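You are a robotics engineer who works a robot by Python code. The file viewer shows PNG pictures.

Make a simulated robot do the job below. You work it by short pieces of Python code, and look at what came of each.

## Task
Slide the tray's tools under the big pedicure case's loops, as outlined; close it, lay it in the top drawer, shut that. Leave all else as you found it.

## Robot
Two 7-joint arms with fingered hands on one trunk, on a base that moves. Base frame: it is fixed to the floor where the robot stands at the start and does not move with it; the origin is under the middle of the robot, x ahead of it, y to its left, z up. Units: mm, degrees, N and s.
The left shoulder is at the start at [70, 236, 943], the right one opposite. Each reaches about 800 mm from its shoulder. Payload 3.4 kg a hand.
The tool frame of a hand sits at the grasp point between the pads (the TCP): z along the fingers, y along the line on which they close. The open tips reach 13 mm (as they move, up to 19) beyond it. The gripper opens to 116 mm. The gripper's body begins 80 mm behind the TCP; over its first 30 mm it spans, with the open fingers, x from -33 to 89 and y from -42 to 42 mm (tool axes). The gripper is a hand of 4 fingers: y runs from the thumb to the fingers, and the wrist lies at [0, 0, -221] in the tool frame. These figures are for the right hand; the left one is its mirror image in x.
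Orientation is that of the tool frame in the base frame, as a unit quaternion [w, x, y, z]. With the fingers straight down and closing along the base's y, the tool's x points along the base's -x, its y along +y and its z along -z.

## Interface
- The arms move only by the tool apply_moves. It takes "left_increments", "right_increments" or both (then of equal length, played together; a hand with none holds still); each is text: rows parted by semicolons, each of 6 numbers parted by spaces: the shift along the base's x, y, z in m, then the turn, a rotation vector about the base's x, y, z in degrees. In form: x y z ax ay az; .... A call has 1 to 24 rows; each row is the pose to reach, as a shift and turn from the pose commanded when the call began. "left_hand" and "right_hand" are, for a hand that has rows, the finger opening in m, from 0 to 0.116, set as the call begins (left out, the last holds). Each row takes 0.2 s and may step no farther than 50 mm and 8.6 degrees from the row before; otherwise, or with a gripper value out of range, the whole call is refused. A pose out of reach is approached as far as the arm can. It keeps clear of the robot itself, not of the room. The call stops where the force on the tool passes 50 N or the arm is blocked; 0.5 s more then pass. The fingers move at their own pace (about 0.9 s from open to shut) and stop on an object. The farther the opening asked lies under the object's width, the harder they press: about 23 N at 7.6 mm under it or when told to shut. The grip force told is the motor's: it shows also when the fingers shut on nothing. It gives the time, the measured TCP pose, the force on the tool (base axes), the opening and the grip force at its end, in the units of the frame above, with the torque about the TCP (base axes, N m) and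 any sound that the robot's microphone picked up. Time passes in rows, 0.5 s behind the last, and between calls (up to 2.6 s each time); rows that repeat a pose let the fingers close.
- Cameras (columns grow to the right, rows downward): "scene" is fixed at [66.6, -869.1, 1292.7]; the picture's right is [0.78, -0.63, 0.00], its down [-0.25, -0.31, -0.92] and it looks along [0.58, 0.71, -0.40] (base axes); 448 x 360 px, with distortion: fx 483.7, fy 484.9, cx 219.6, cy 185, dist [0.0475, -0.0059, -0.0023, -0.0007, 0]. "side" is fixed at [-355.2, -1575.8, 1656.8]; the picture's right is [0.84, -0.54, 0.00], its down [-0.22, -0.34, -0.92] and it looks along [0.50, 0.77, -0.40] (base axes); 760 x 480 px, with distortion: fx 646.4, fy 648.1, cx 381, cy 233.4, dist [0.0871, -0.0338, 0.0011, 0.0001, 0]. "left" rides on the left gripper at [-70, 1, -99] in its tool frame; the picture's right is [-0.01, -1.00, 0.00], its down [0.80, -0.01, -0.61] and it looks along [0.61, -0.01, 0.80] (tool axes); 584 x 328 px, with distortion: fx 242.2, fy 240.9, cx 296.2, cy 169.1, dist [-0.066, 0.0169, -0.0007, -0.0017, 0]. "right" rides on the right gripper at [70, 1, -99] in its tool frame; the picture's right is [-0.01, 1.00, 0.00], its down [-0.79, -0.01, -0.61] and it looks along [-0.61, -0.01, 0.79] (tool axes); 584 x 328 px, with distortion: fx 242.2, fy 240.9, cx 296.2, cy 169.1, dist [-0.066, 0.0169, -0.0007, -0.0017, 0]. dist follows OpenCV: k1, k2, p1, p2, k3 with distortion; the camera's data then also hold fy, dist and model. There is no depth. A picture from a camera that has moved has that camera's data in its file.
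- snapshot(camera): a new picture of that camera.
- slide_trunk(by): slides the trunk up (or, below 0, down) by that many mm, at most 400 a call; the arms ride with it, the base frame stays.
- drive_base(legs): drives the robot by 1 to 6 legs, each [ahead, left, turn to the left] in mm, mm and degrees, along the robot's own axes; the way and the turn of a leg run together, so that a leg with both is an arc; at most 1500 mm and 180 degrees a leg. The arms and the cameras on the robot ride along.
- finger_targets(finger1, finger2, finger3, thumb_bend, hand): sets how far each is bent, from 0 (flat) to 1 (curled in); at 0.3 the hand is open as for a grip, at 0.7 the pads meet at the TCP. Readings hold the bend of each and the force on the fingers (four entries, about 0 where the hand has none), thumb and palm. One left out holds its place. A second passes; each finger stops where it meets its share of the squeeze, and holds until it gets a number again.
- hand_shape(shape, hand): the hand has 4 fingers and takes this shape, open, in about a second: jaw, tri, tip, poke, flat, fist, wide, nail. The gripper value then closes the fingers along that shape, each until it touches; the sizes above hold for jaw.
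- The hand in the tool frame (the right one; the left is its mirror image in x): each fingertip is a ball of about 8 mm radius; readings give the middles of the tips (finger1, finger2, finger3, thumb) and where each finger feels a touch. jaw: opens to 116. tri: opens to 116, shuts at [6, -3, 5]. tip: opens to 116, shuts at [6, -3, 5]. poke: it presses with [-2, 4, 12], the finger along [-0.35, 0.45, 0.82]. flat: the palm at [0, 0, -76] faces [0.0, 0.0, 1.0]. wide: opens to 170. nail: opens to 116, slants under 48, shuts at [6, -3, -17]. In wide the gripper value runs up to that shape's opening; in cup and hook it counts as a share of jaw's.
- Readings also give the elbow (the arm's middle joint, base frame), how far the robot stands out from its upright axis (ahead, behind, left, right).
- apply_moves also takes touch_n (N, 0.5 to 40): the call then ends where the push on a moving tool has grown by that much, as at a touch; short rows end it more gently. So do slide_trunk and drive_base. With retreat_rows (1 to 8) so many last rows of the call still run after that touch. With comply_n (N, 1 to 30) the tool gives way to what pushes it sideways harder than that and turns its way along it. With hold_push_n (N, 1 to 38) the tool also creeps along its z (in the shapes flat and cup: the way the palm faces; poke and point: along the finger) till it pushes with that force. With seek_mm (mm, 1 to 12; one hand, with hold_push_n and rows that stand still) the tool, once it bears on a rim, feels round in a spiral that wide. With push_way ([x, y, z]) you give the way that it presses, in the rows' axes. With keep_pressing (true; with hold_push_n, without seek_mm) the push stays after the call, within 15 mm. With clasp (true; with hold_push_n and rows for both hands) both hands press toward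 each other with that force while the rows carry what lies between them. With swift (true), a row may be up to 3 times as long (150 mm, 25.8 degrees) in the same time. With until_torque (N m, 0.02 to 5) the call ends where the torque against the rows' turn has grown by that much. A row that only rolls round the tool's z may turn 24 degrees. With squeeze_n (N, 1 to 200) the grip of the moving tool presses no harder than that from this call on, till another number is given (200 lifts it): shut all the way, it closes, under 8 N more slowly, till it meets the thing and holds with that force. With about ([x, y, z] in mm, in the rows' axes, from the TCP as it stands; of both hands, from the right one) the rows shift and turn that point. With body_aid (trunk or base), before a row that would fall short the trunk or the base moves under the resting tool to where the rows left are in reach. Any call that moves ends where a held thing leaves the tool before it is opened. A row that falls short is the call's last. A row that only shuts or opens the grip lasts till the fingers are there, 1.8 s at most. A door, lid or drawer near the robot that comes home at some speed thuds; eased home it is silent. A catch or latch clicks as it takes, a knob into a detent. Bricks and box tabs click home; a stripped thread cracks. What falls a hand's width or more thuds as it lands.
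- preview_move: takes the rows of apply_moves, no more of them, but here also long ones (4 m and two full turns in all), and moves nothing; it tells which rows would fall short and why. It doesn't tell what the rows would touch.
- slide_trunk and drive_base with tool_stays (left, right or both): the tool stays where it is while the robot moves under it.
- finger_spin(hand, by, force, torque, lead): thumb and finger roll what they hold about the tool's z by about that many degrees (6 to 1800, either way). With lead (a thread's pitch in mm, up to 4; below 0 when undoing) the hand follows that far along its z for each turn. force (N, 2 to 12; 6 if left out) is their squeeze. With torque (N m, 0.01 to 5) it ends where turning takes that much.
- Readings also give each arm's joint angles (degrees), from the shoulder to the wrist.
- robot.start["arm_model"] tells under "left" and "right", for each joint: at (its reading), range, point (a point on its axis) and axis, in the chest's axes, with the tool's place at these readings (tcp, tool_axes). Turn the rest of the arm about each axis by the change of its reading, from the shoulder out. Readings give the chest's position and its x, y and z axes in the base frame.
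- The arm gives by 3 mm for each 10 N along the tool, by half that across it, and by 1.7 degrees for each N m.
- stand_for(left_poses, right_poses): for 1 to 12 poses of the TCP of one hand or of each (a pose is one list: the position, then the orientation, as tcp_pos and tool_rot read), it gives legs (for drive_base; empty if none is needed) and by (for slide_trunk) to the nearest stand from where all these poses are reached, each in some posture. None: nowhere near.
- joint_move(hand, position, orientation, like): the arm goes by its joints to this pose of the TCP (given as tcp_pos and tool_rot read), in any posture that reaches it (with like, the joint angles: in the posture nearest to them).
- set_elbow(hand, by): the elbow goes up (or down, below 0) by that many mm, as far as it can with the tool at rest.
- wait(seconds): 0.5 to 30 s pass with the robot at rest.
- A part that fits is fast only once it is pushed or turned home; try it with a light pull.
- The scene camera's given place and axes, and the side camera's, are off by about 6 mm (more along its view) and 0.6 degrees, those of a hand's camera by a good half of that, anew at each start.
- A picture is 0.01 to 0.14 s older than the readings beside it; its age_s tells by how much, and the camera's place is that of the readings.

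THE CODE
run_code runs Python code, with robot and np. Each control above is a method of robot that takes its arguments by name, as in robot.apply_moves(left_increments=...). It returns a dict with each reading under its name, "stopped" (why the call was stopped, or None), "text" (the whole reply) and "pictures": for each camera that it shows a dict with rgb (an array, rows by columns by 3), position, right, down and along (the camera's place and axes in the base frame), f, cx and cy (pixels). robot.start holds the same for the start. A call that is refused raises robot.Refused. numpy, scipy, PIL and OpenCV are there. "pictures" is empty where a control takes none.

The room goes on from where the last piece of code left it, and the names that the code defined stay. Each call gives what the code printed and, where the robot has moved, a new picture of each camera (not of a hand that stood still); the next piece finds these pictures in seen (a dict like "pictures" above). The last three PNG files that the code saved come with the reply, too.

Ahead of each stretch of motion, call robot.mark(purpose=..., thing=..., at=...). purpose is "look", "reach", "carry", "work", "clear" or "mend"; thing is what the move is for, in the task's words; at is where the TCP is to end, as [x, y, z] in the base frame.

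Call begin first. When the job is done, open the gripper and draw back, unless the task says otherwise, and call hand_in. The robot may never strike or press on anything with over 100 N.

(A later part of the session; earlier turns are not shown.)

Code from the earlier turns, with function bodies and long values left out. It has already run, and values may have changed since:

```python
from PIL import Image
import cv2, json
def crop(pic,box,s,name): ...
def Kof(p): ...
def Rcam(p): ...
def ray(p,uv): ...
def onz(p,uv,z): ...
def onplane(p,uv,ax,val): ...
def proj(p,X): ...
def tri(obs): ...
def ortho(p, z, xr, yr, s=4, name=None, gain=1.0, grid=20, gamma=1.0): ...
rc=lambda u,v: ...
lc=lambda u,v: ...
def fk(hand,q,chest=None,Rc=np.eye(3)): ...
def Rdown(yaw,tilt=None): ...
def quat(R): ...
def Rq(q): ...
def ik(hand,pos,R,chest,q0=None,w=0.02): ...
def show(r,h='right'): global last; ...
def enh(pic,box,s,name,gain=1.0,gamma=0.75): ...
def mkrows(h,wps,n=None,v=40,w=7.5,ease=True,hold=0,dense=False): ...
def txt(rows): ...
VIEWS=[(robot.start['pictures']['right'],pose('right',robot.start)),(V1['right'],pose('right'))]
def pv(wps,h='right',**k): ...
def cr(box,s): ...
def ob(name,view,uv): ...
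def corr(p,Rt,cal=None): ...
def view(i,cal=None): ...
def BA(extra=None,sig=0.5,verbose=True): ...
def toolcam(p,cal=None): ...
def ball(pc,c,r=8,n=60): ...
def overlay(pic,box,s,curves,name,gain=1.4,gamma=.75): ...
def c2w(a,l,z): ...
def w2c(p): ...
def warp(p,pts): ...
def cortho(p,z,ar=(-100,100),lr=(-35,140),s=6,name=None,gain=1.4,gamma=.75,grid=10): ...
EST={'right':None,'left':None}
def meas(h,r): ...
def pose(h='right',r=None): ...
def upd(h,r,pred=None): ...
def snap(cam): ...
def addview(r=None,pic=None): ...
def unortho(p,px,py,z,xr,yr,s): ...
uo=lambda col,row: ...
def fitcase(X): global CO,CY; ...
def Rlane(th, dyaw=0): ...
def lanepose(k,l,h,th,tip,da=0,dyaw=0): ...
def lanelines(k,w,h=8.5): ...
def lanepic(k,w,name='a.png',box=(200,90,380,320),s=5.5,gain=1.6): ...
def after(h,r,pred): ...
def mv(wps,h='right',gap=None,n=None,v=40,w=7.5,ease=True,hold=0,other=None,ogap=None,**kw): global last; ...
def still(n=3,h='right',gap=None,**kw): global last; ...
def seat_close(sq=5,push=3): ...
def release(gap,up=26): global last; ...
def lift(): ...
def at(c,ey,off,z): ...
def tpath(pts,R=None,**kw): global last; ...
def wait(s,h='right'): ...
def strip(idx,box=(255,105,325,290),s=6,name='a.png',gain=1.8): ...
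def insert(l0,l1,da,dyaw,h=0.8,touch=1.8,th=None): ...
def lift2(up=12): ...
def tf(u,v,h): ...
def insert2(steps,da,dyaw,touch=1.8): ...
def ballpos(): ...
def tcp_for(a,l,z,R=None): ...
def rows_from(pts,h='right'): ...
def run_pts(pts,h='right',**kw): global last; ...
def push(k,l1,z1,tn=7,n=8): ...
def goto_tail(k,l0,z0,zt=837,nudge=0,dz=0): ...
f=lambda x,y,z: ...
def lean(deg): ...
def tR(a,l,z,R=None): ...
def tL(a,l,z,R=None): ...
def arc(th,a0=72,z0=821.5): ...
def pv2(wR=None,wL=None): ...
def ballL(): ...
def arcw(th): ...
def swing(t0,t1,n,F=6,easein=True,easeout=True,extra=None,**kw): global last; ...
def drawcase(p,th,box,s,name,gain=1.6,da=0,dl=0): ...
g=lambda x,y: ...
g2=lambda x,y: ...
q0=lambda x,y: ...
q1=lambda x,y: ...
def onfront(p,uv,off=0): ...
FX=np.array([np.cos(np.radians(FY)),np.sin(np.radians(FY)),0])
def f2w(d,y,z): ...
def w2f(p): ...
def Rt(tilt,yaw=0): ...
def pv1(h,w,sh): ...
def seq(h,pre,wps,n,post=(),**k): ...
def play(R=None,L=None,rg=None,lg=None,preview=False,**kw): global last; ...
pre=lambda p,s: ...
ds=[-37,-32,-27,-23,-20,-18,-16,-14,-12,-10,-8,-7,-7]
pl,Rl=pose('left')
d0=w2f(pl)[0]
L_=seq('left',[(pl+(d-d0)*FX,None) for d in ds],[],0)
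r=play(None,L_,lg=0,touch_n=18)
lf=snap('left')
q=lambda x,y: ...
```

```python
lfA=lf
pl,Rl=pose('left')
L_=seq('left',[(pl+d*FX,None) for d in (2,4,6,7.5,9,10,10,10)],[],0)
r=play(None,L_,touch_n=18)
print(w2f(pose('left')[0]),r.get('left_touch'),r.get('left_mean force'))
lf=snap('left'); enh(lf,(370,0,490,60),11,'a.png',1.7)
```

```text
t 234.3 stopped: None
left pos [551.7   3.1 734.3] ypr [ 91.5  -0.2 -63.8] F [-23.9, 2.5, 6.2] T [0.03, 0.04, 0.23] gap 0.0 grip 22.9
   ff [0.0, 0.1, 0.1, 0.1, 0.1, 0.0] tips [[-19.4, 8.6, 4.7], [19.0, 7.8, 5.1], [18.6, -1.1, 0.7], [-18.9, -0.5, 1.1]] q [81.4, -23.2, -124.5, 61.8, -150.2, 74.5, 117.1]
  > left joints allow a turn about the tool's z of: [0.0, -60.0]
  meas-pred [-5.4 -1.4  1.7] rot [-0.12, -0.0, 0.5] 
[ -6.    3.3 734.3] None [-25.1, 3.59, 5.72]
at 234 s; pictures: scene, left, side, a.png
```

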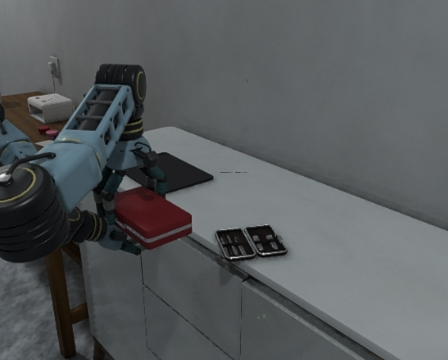

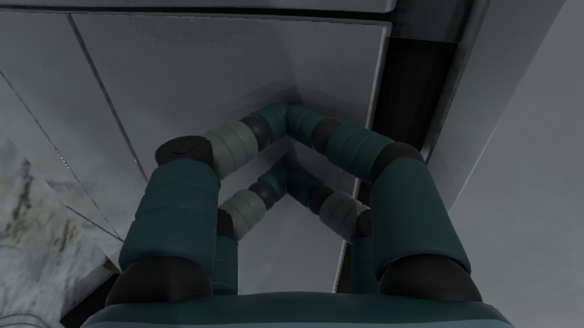

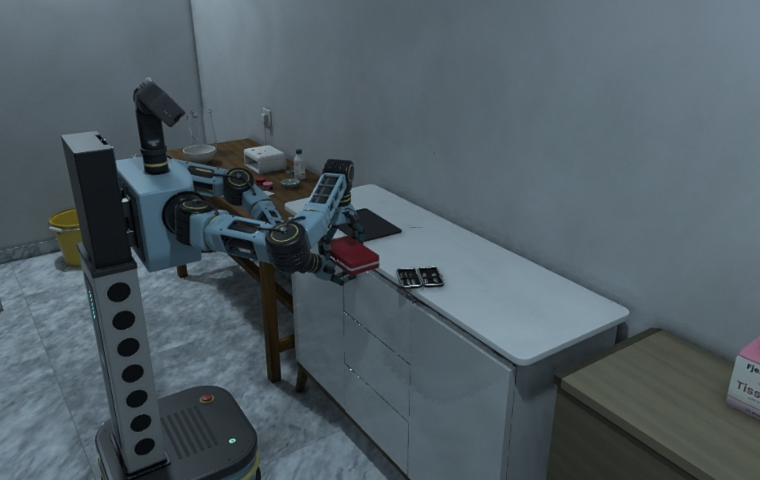

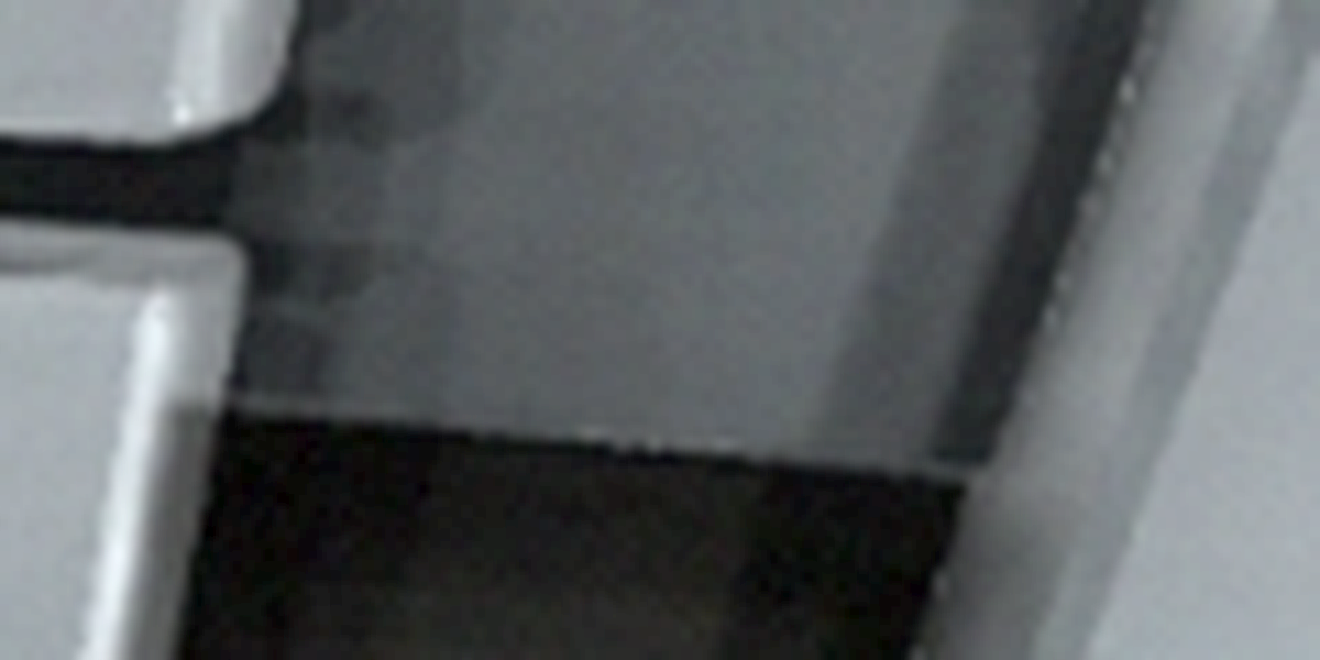

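```python
robot.mark(purpose='reach',thing='top drawer (the finger gap above its front)',at=f2w(-45,5,750).round(1).tolist())
pl,Rl=pose('left')
L_=seq('left',[(pl+d*FX+[0,0,dz],None) for d,dz in ((-10,0),(-22,0),(-35,3),(-46,8),(-50,12))],[],0)
r=play(None,L_,lg=30)
print(w2f(pose('left')[0]),r.get('left_touch'))
lf=snap('left'); enh(lf,(0,0,584,328),2.3,'a.png',1.6)
sc=snap('scene'); enh(sc,(110,210,290,340),7,'b.png',1.7,1.0)
```

```text
t 235.8 stopped: None
left pos [509.9   4.7 742.4] ypr [ 91.2  -0.3 -64. ] F [0.7, -0.9, 0.8] T [0.0, 0.01, -0.01] gap 30.6 grip 0.1
   ff [0.0, 0.1, 0.0, 0.1, 0.0, 0.0] tips [[-18.6, 23.3, 4.3], [19.2, 23.0, 5.1], [18.7, -23.4, 5.2], [-19.2, -24.1, 5.2]] q [83.9, -21.7, -122.9, 73.7, -150.6, 83.1, 121.0]
  > left joints allow a turn about the tool's z of: [290.0, -60.0]
  meas-pred [ 8.2  2.8 -3.9] rot [0.1, -0.15, -0.32] 
[-47.8   5.9 742.4] None
at 236 s; pictures: scene, left, side, a.png, b.png
```

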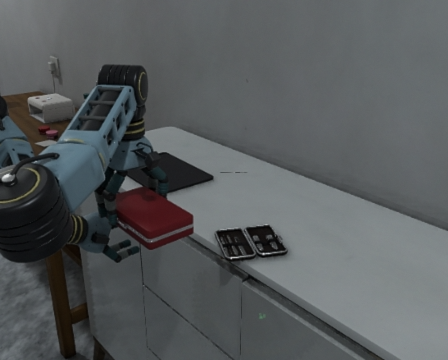

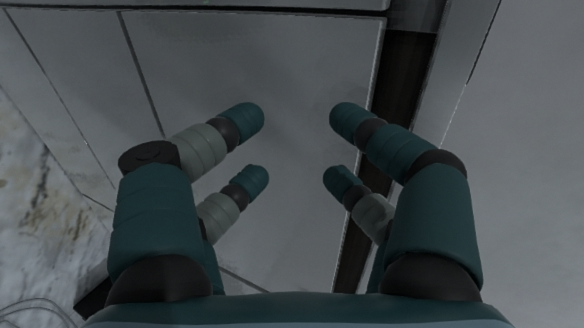

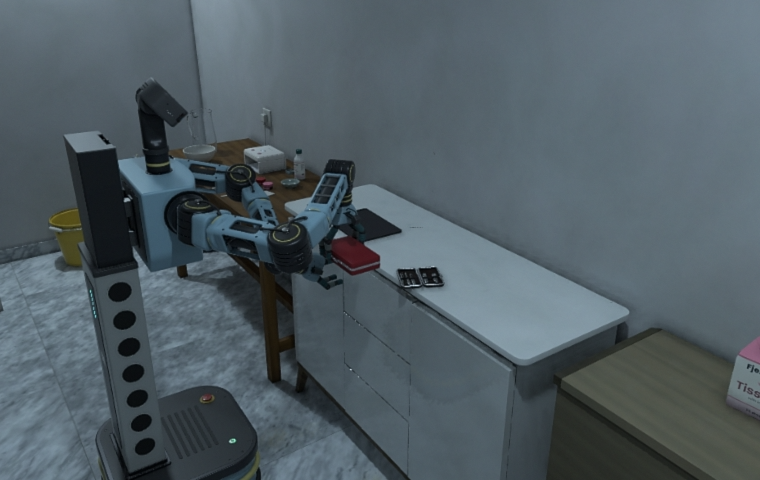

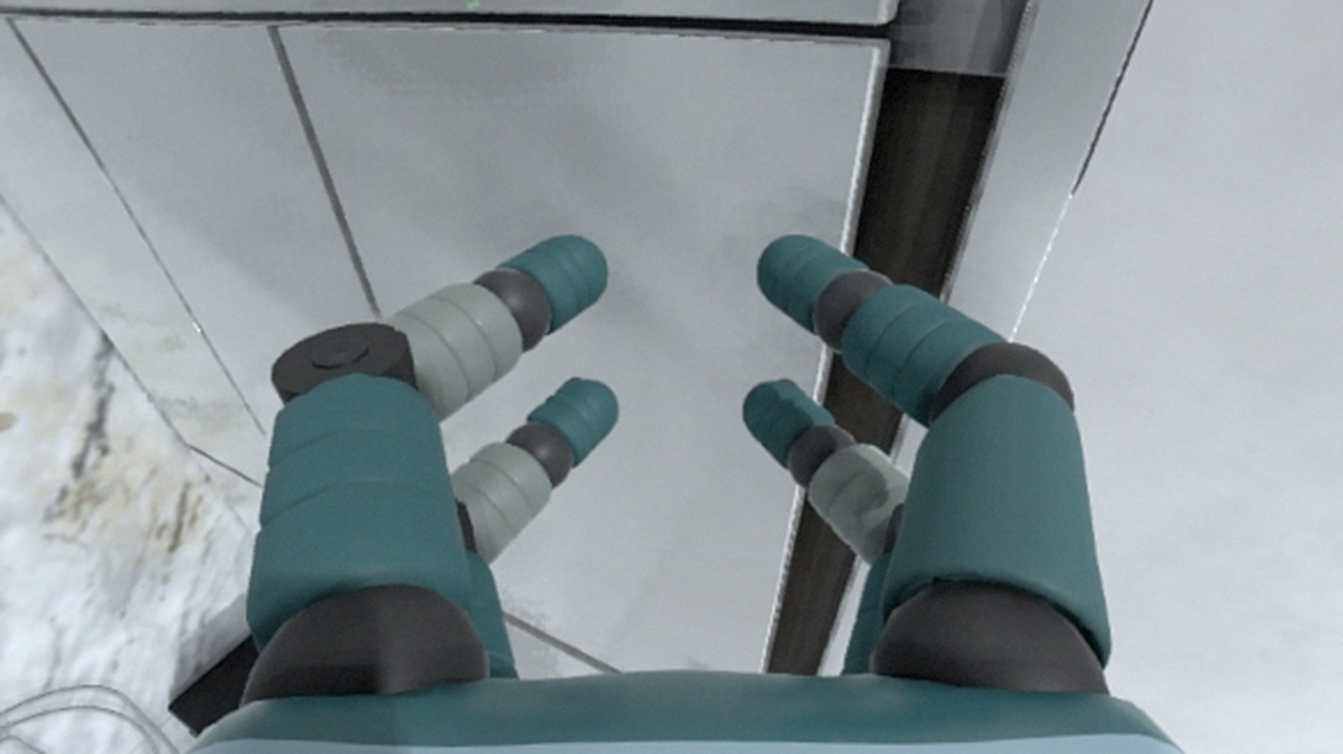

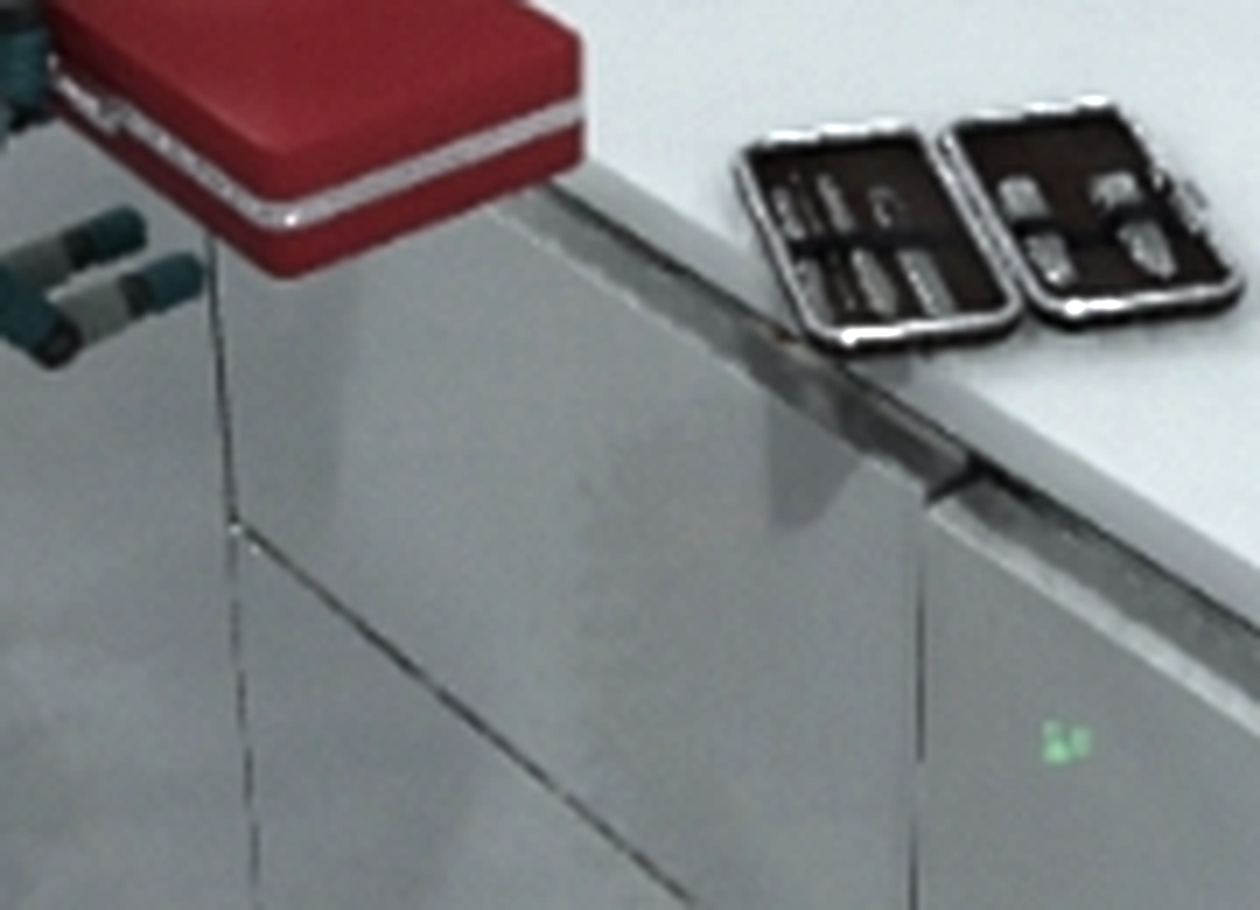

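```python
q=lambda x,y:(x/2.3-.5,y/2.3-.5)
for nm,uv in (('front top',(880,110)),('slab low',(1000,110)),('slab low2',(1012,110)),('slab top',(1110,110)),('seam',(290,90))):
    print(nm,w2f(onfront(lf,q(*uv),0.5)).round(1))
def toolplane(i,x,name,s=6,yr=(-100,100),zr=(-90,25)):
    p=view(i); t,R=VIEWS[i][1]
    Z,Y=np.meshgrid(np.arange(zr[0],zr[1],1/s),np.arange(yr[0],yr[1],1/s),indexing='ij')
    pts=t+np.stack([np.full_like(Y,x),Y,Z],-1)@R.T
    im=warp(p,pts); im=(np.clip((im/255.)**.7*1.7,0,1)*255).astype(np.uint8).copy()
    for gz in range(zr[0],zr[1],10):
        cv2.putText(im,str(gz),(2,int((gz-zr[0])*s)+4),0,0.4,(255,0,0),1)
        for gy in range(yr[0],yr[1],10): cv2.circle(im,(int((gy-yr[0])*s),int((gz-zr[0])*s)),1,(255,0,0),-1)
    for gy in range(yr[0],yr[1],10): cv2.putText(im,str(gy),(int((gy-yr[0])*s)-10,12),0,0.4,(255,0,0),1)
    Image.fromarray(im).save(name)
toolplane(95,19,'a.png'); toolplane(72,19,'b.png')
enh(lf,(360,0,520,110),8,'c.png',1.8)
```

```text
front top [  0.5  49.4 767. ]
slab low [  0.5  51.9 790.7]
slab low2 [  0.5  52.2 792.9]
slab top [  0.5  54.  809.7]
seam [  0.5  40.7 559.3]
at 236 s; pictures: a.png, b.png, c.png
```

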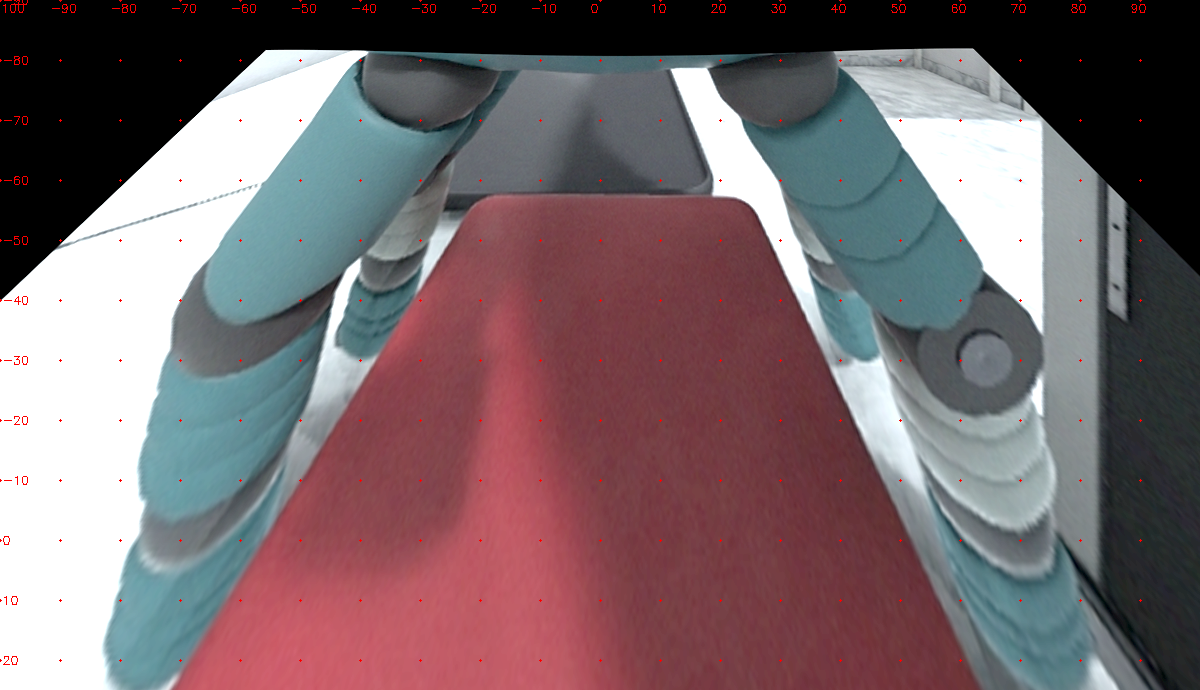

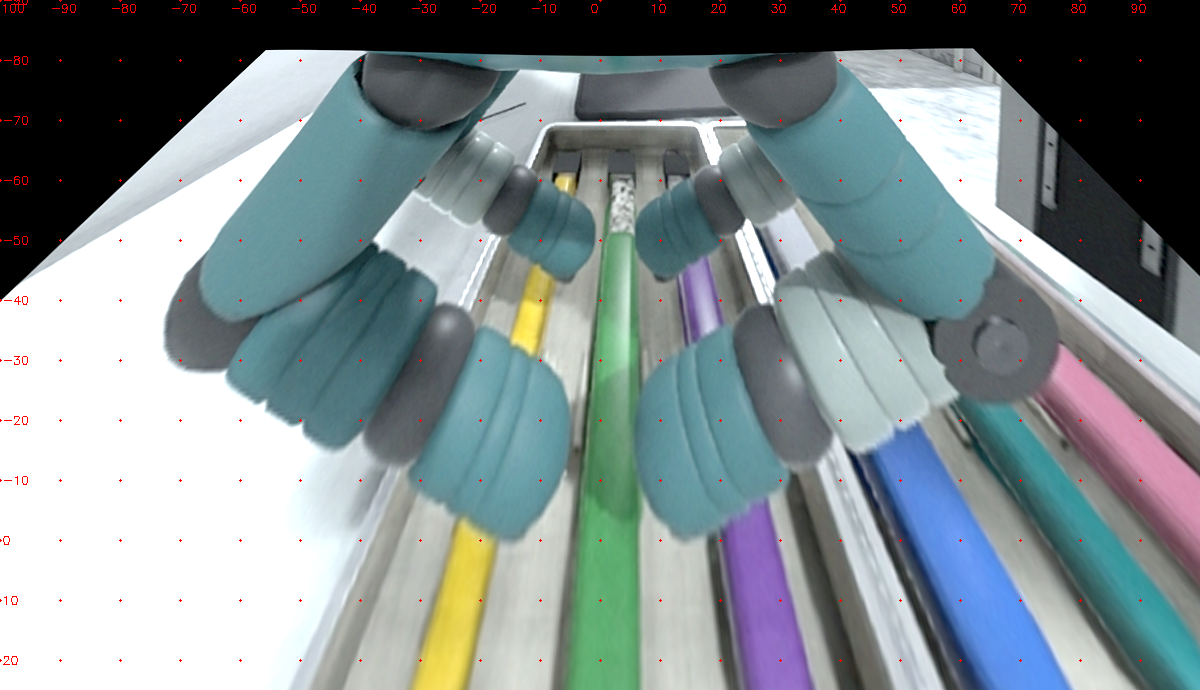

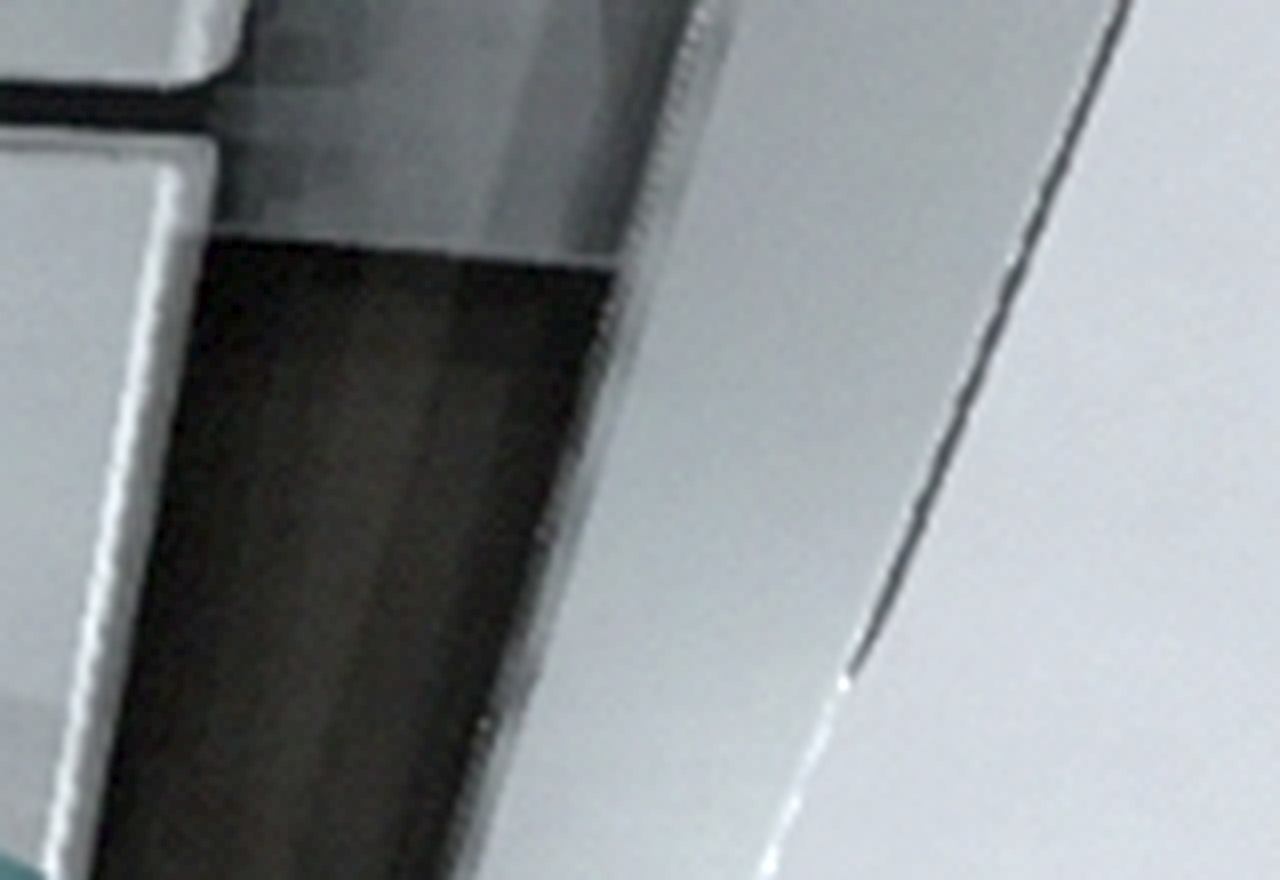

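```python
HB=np.array([0,-66,5.0])
def hook(d,z,tilt,y=5): R=Rt(tilt); return (f2w(d,y,z)-R@HB,R)
def hookpos(): t,R=pose('left'); return w2f(t+R@HB)
w=[hook(-20,784.5,68),hook(27,776,68),hook(-33,772,45),hook(-100,760,20),hook(-185,757,5)]
pv1('left',w,(0,0,0))
pl,Rl=pose('left')
L_=seq('left',[(pl-6*FX+[0,0,-3],None)],[hook(-20,784.5,68)],4,post=[hook(-20,784.5,68)])
r=play(None,L_,lg=116)
print(hookpos())
lf=snap('left'); enh(lf,(330,0,584,260),4,'a.png',1.7)
```

```text
left every row is in reach
t 237.4 stopped: None
left pos [509.5   1.5 726. ] ypr [ 91.3   0.4 -67.8] F [0.5, 0.7, 0.0] T [0.0, 0.02, 0.0] gap 115.6 grip 0.0
   ff [0.1, 0.0, 0.1, 0.1, 0.1, 0.0] tips [[-18.5, 65.6, 5.4], [18.7, 65.6, 5.4], [19.2, -65.4, 5.1], [-19.3, -66.4, 4.7]] q [75.8, -22.4, -123.7, 68.5, -160.4, 84.7, 121.5]
  > left joints allow a turn about the tool's z of: [0.0, -50.0]
  meas-pred [ 1.2 -2.3  0.8] rot [-0.39, 0.19, -0.1] 
[-18.7   3.  785.2]
at 237 s; pictures: scene, left, side, a.png
```

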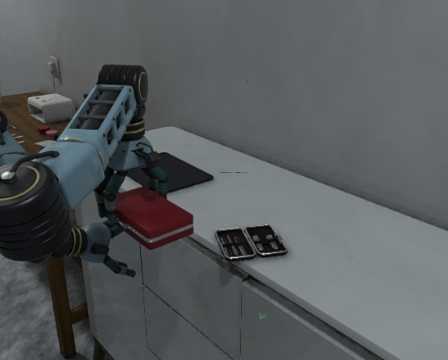

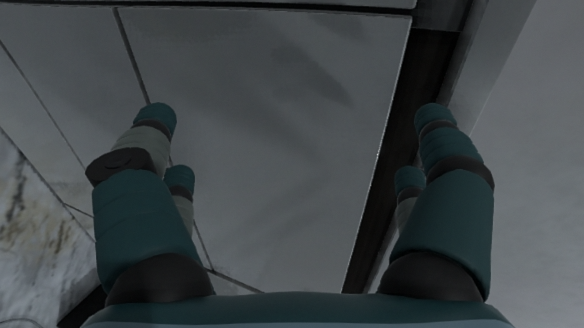

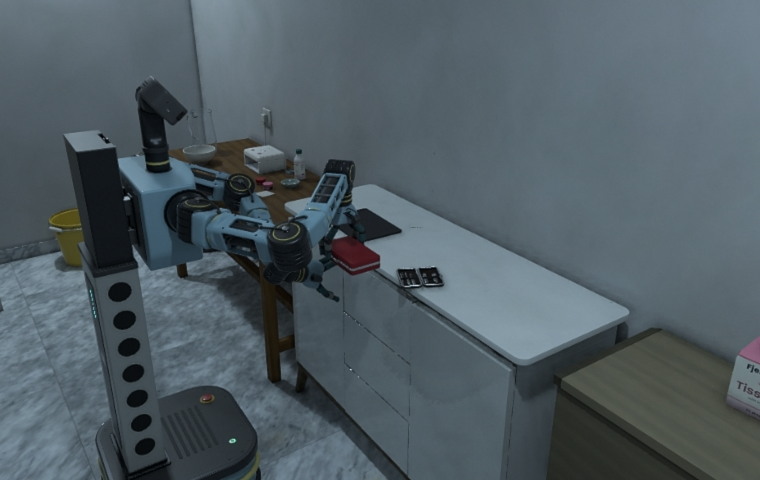

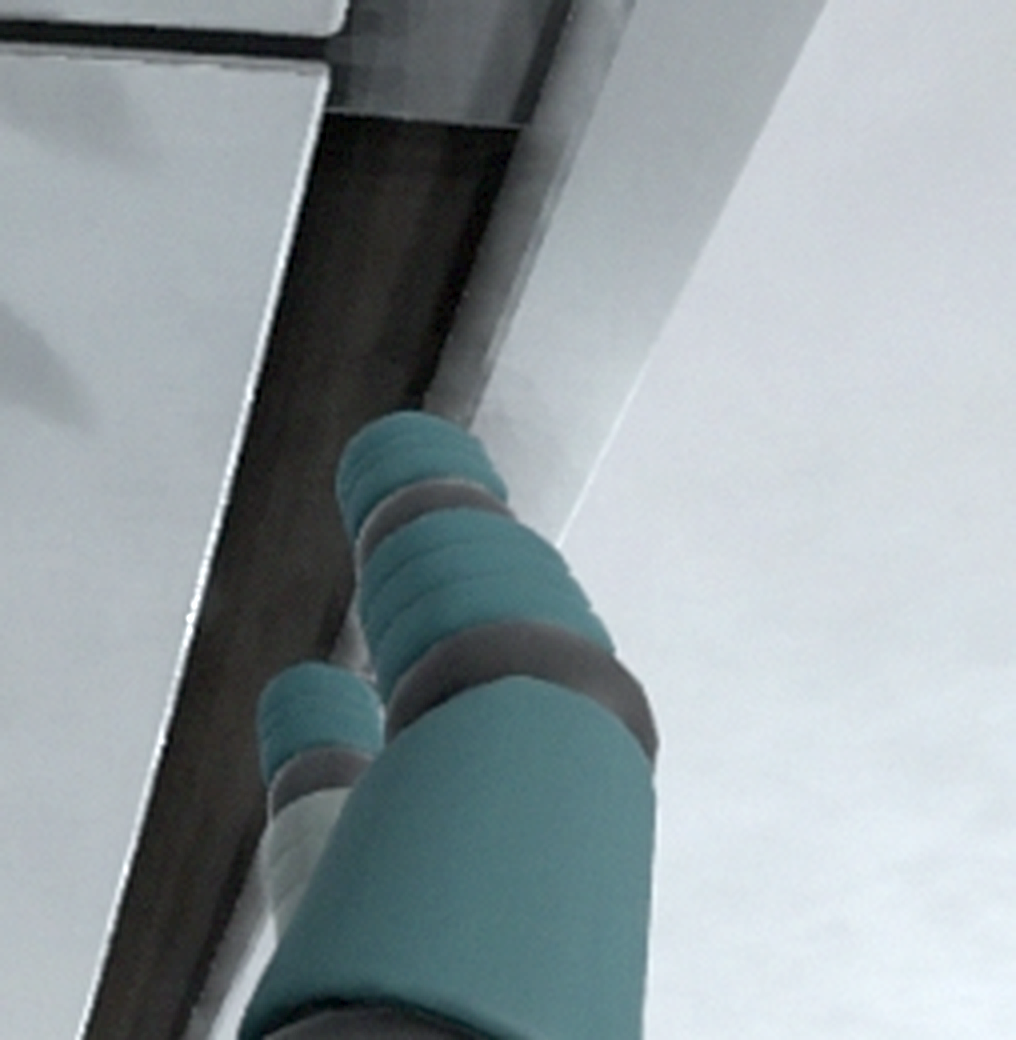

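```python
t,R=pose('left')
tips=np.array(r['left_fingertips']); W=t+tips@R.T
im=np.array(Image.fromarray(lf['rgb']).resize((584*3,328*3),Image.LANCZOS))/255.; im=(np.clip(im**.75*1.7,0,1)*255).astype(np.uint8).copy()
for w_ in W:
    c=w_-lf['position']; c/=np.linalg.norm(c); e1=np.cross(c,[0,0,1]); e1/=np.linalg.norm(e1); e2=np.cross(c,e1)
    ring=np.array([w_+8.3*(np.cos(a)*e1+np.sin(a)*e2) for a in np.linspace(0,2*np.pi,30)])
    cv2.polylines(im,[((proj(lf,ring)+.5)*3).round().astype(np.int32)],True,(255,0,0),1,cv2.LINE_AA)
for z,col in ((768.5,(0,255,0)),(793,(255,255,0)),(810,(0,255,255))):
    L=np.array([f2w(0.5,y,z) for y in np.linspace(-150,62,40)])
    cv2.polylines(im,[((proj(lf,L)+.5)*3).round().astype(np.int32)],False,col,1,cv2.LINE_AA)
Image.fromarray(im[0:800,1000:1700]).resize((1050,1200),Image.LANCZOS).save('a.png')
Image.fromarray(im[250:650,350:650]).resize((600,800),Image.LANCZOS).save('b.png')
```

```text
at 237 s; pictures: a.png, b.png
```

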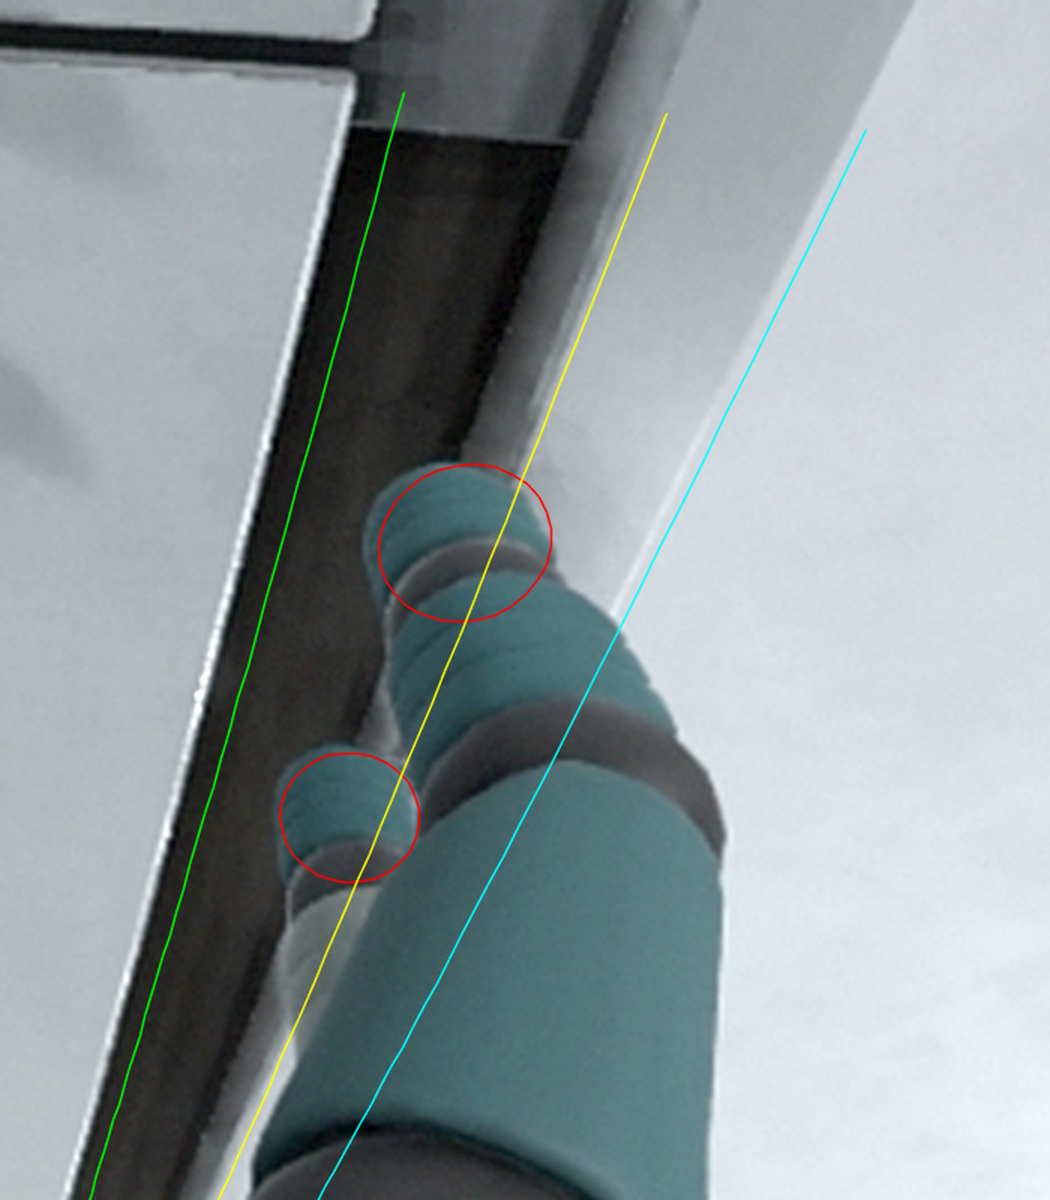

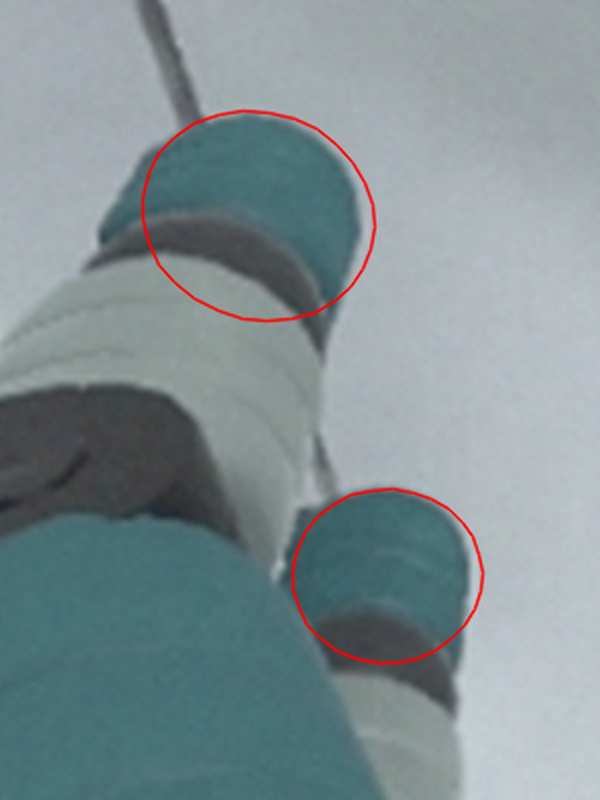

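```python
robot.mark(purpose='reach',thing='top drawer (hook its front)',at=hook(28,772.5,65)[0].round(1).tolist())
L_=seq('left',[],[hook(-8,781.5,67),hook(2,779.3,66),hook(14,776.5,65),hook(28,772.8,65)],9)
r=play(None,L_,touch_n=6)
print(hookpos(),r.get('left_touch'))
lf=snap('left'); enh(lf,(330,0,584,260),4,'a.png',1.7)
```

```text
t 240.0 stopped: stopped in row 9 (left hand): the force on the tool changed by as much as was asked; the commanded pose now lies on the row's line, as far along as the tool got
left pos [546.9   5.3 716.4] ypr [ 91.8  -0.3 -65.5] F [-1.2, -0.8, 0.4] T [0.0, -0.04, 0.03] gap 115.9 grip 0.0
   ff [0.0, 0.1, 1.1, 0.0, 0.2, 0.0] tips [[-18.5, 65.6, 5.4], [18.7, 65.6, 5.4], [19.1, -65.8, 4.5], [-17.9, -66.4, 4.5]] q [74.6, -22.5, -122.8, 59.7, -158.7, 76.9, 117.2]
  > left joints allow a turn about the tool's z of: [10.0, -60.0]
  > stopped in row 9 (left hand): the force on the tool changed by as much as was asked; the commanded pose now lies on the row's line, as far along as the tool got
  meas-pred [-6.3  0.4  1.3] rot [0.29, -0.51, 0.42] 
[ 21.1   5.5 774.4] [None, None, [19.8, -73.3, 9.9], None]
at 240 s; pictures: scene, left, side, a.png
```

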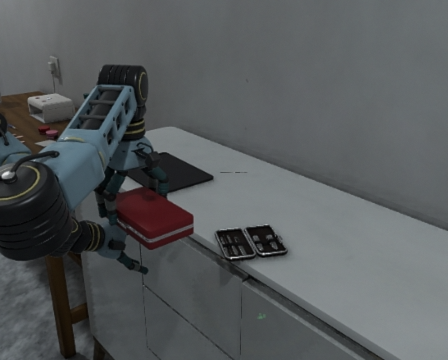

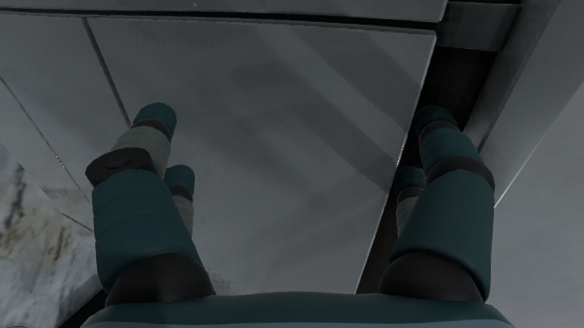

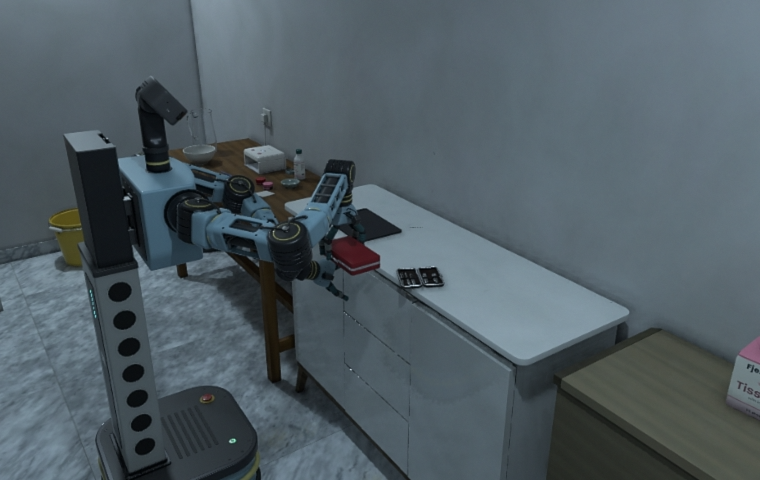

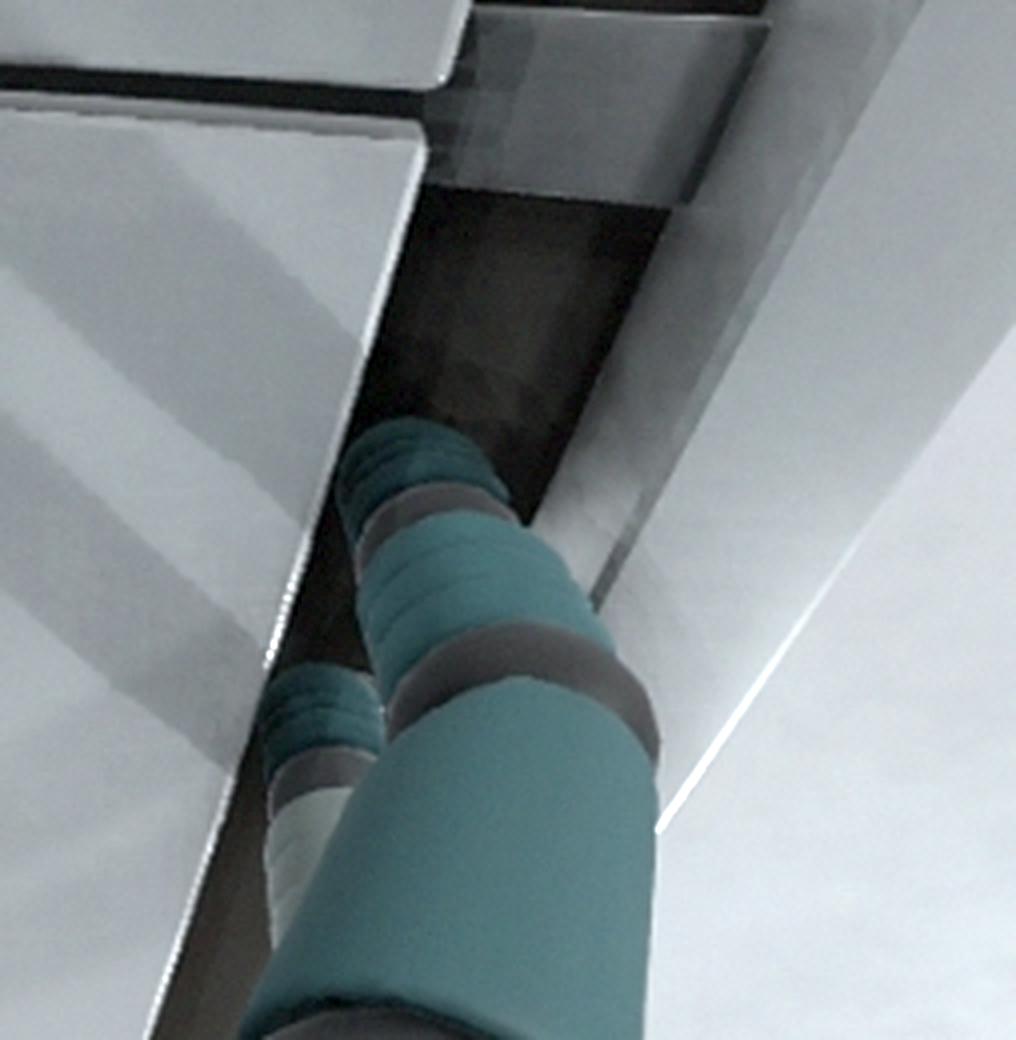

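```python
robot.mark(purpose='work',thing='top drawer (pull it open)',at=hook(-190,757,5)[0].round(1).tolist())
pl,Rl=pose('left')
L_=seq('left',[(pl+d*FX+[0,0,dz],None) for d,dz in ((-0.5,-1.5),(-0.5,-2.5),(-0.5,-3),(-0.5,-3),(-2,-3),(-5,-3),(-9,-3),(-13,-3),(-16,-3))],[],0)
r=play(None,L_,hold_push_n=14,push_way=[0,0,-1],keep_pressing=True)
print(hookpos(),r.get('left_touch'))
lf=snap('left'); enh(lf,(330,0,584,260),4,'a.png',1.7)
sc=snap('scene'); enh(sc,(110,210,290,340),7,'b.png',1.7,1.0)
```

```text
t 242.5 stopped: None
left pos [531.6   5.5 710. ] ypr [ 91.9  -0.3 -66.4] F [2.8, -0.4, 18.9] T [0.06, -0.39, 0.0] gap 115.8 grip 0.0
   ff [0.0, 0.1, 8.0, 0.1, 11.1, 0.0] tips [[-18.5, 65.6, 5.4], [18.7, 65.6, 5.4], [18.5, -68.2, 4.1], [-19.2, -67.7, 3.9]] q [73.1, -22.9, -123.9, 60.7, -160.3, 78.9, 118.9]
  > left joints allow a turn about the tool's z of: [0.0, -50.0]
  meas-pred [ 0.7  0.6 -3.4] rot [0.08, -0.88, 0.04] 
[  5.    6.1 768.5] [None, None, [19.5, -63.0, 5.8], [-18.1, -63.0, 5.7]]
at 242 s; pictures: scene, left, side, a.png, b.png
```

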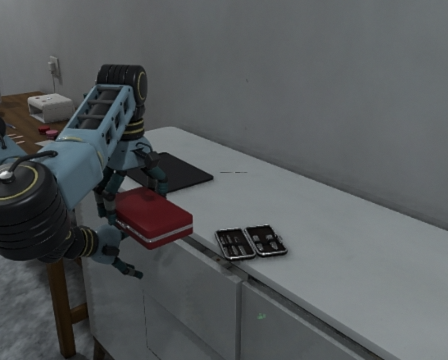

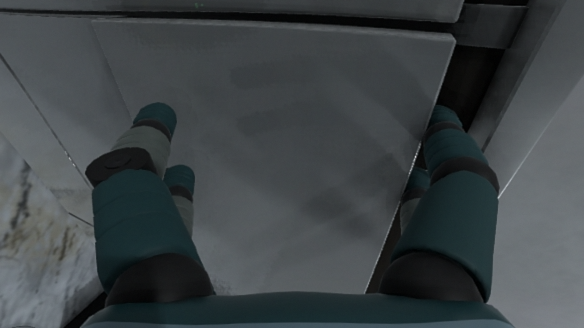

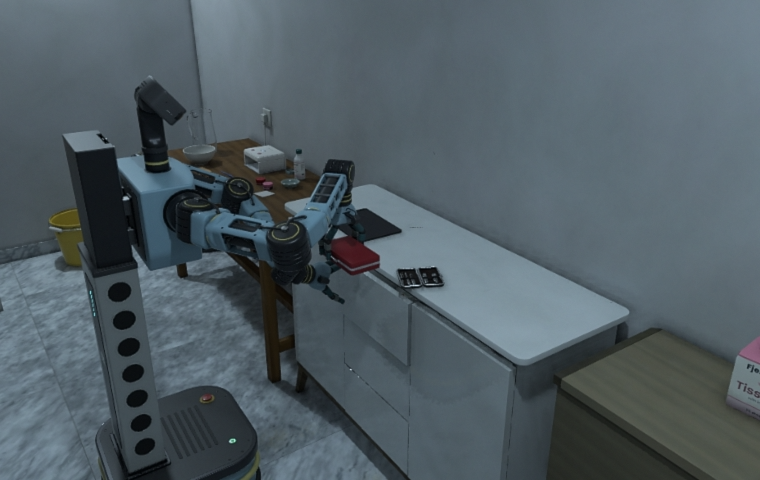

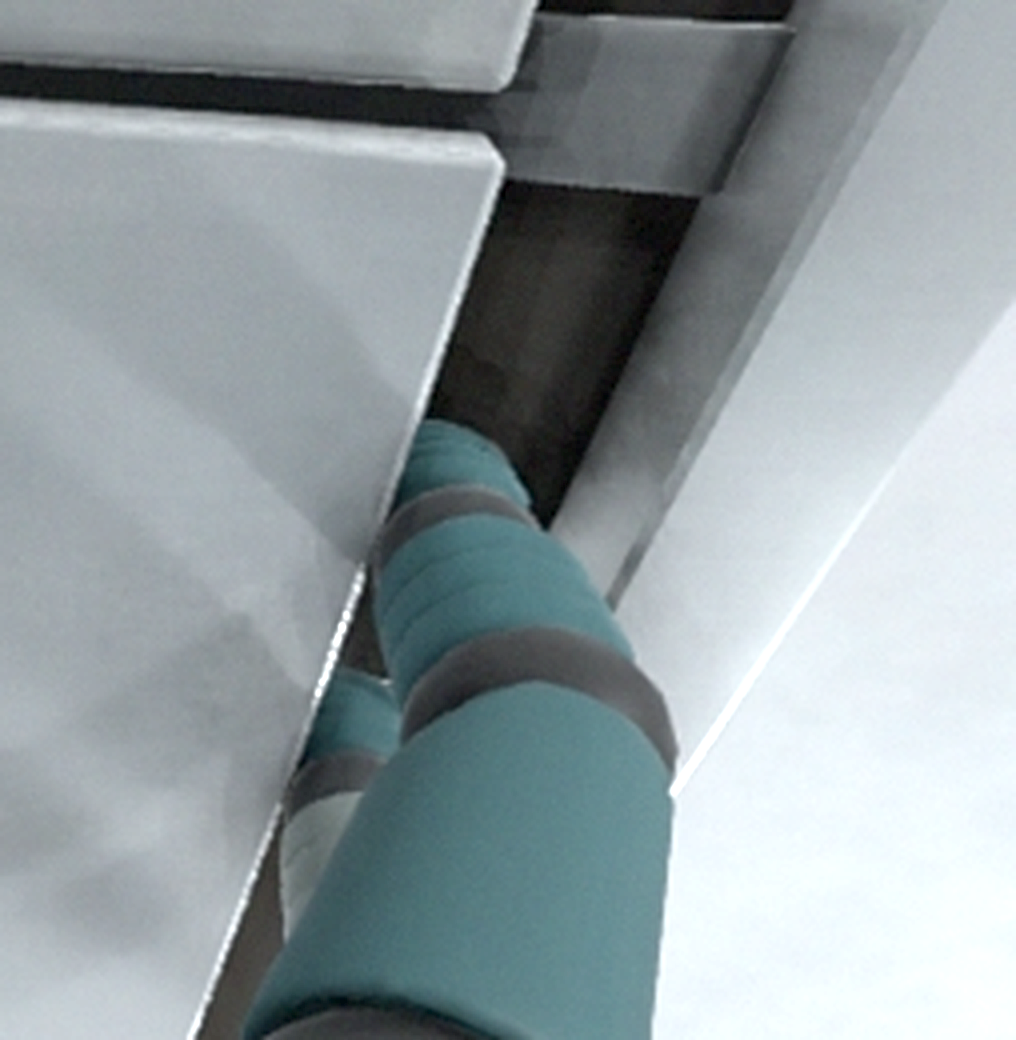

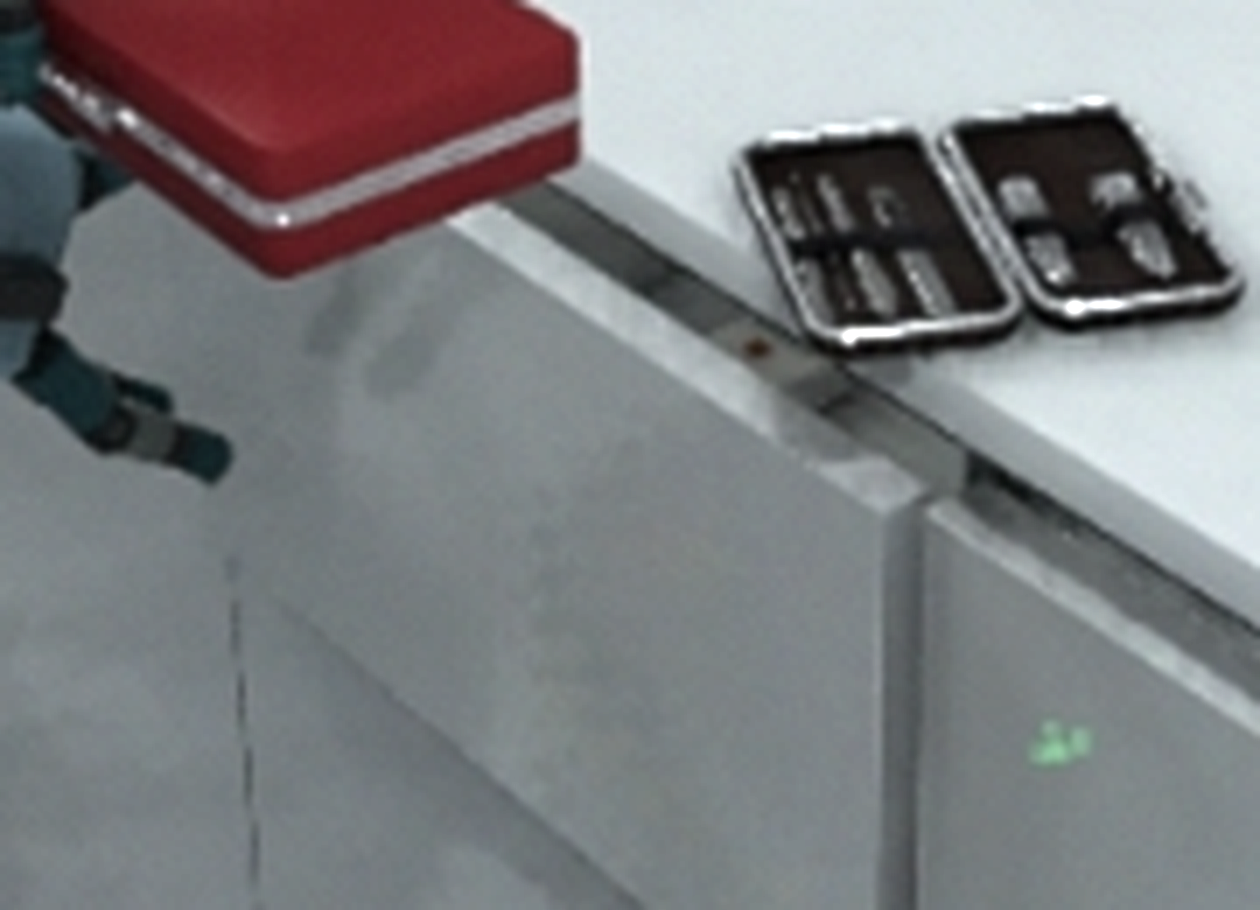

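```python
EST['left']=hook(5,765,65.5,6)
w=[hook(-12,768.5,62,6),hook(-45,769,49,6),hook(-85,768.5,33,6),hook(-125,766.5,18,6),hook(-165,762,7,6),hook(-180,761,5,6)]
L_=seq('left',[],w,20,v=9,w=30)
play(None,L_,preview=True)
r=play(None,L_)
print(hookpos(),r.get('left_touch'))
lf=snap('left'); enh(lf,(0,0,584,328),2.3,'a.png',1.6)
sc=snap('scene'); enh(sc,(30,180,290,360),5,'b.png',1.7,1.0)
```

```text
every row is in reach
t 247.2 stopped: None
left pos [312.7   1.  757. ] ypr [91.4 -0.3 -4.7] F [3.0, -0.5, 2.7] T [-0.04, -0.17, 0.01] gap 115.9 grip 0.2
   ff [0.0, 0.1, 2.6, 0.0, 1.1, 0.0] tips [[-18.5, 65.6, 5.4], [18.7, 65.6, 5.4], [18.3, -66.2, 5.1], [-18.9, -65.9, 5.4]] q [73.6, -11.4, -89.2, 89.3, -111.0, 95.0, 101.5]
  > left joints allow a turn about the tool's z of: [270.0, -80.0]
  meas-pred [ 1.2  1.  -3.2] rot [0.26, 0.3, -0.01] 
[-178.8    7.   757.4] [None, None, [19.1, -58.1, -2.0], [-19.4, -56.1, -2.5]]
at 247 s; pictures: scene, left, side, a.png, b.png
```

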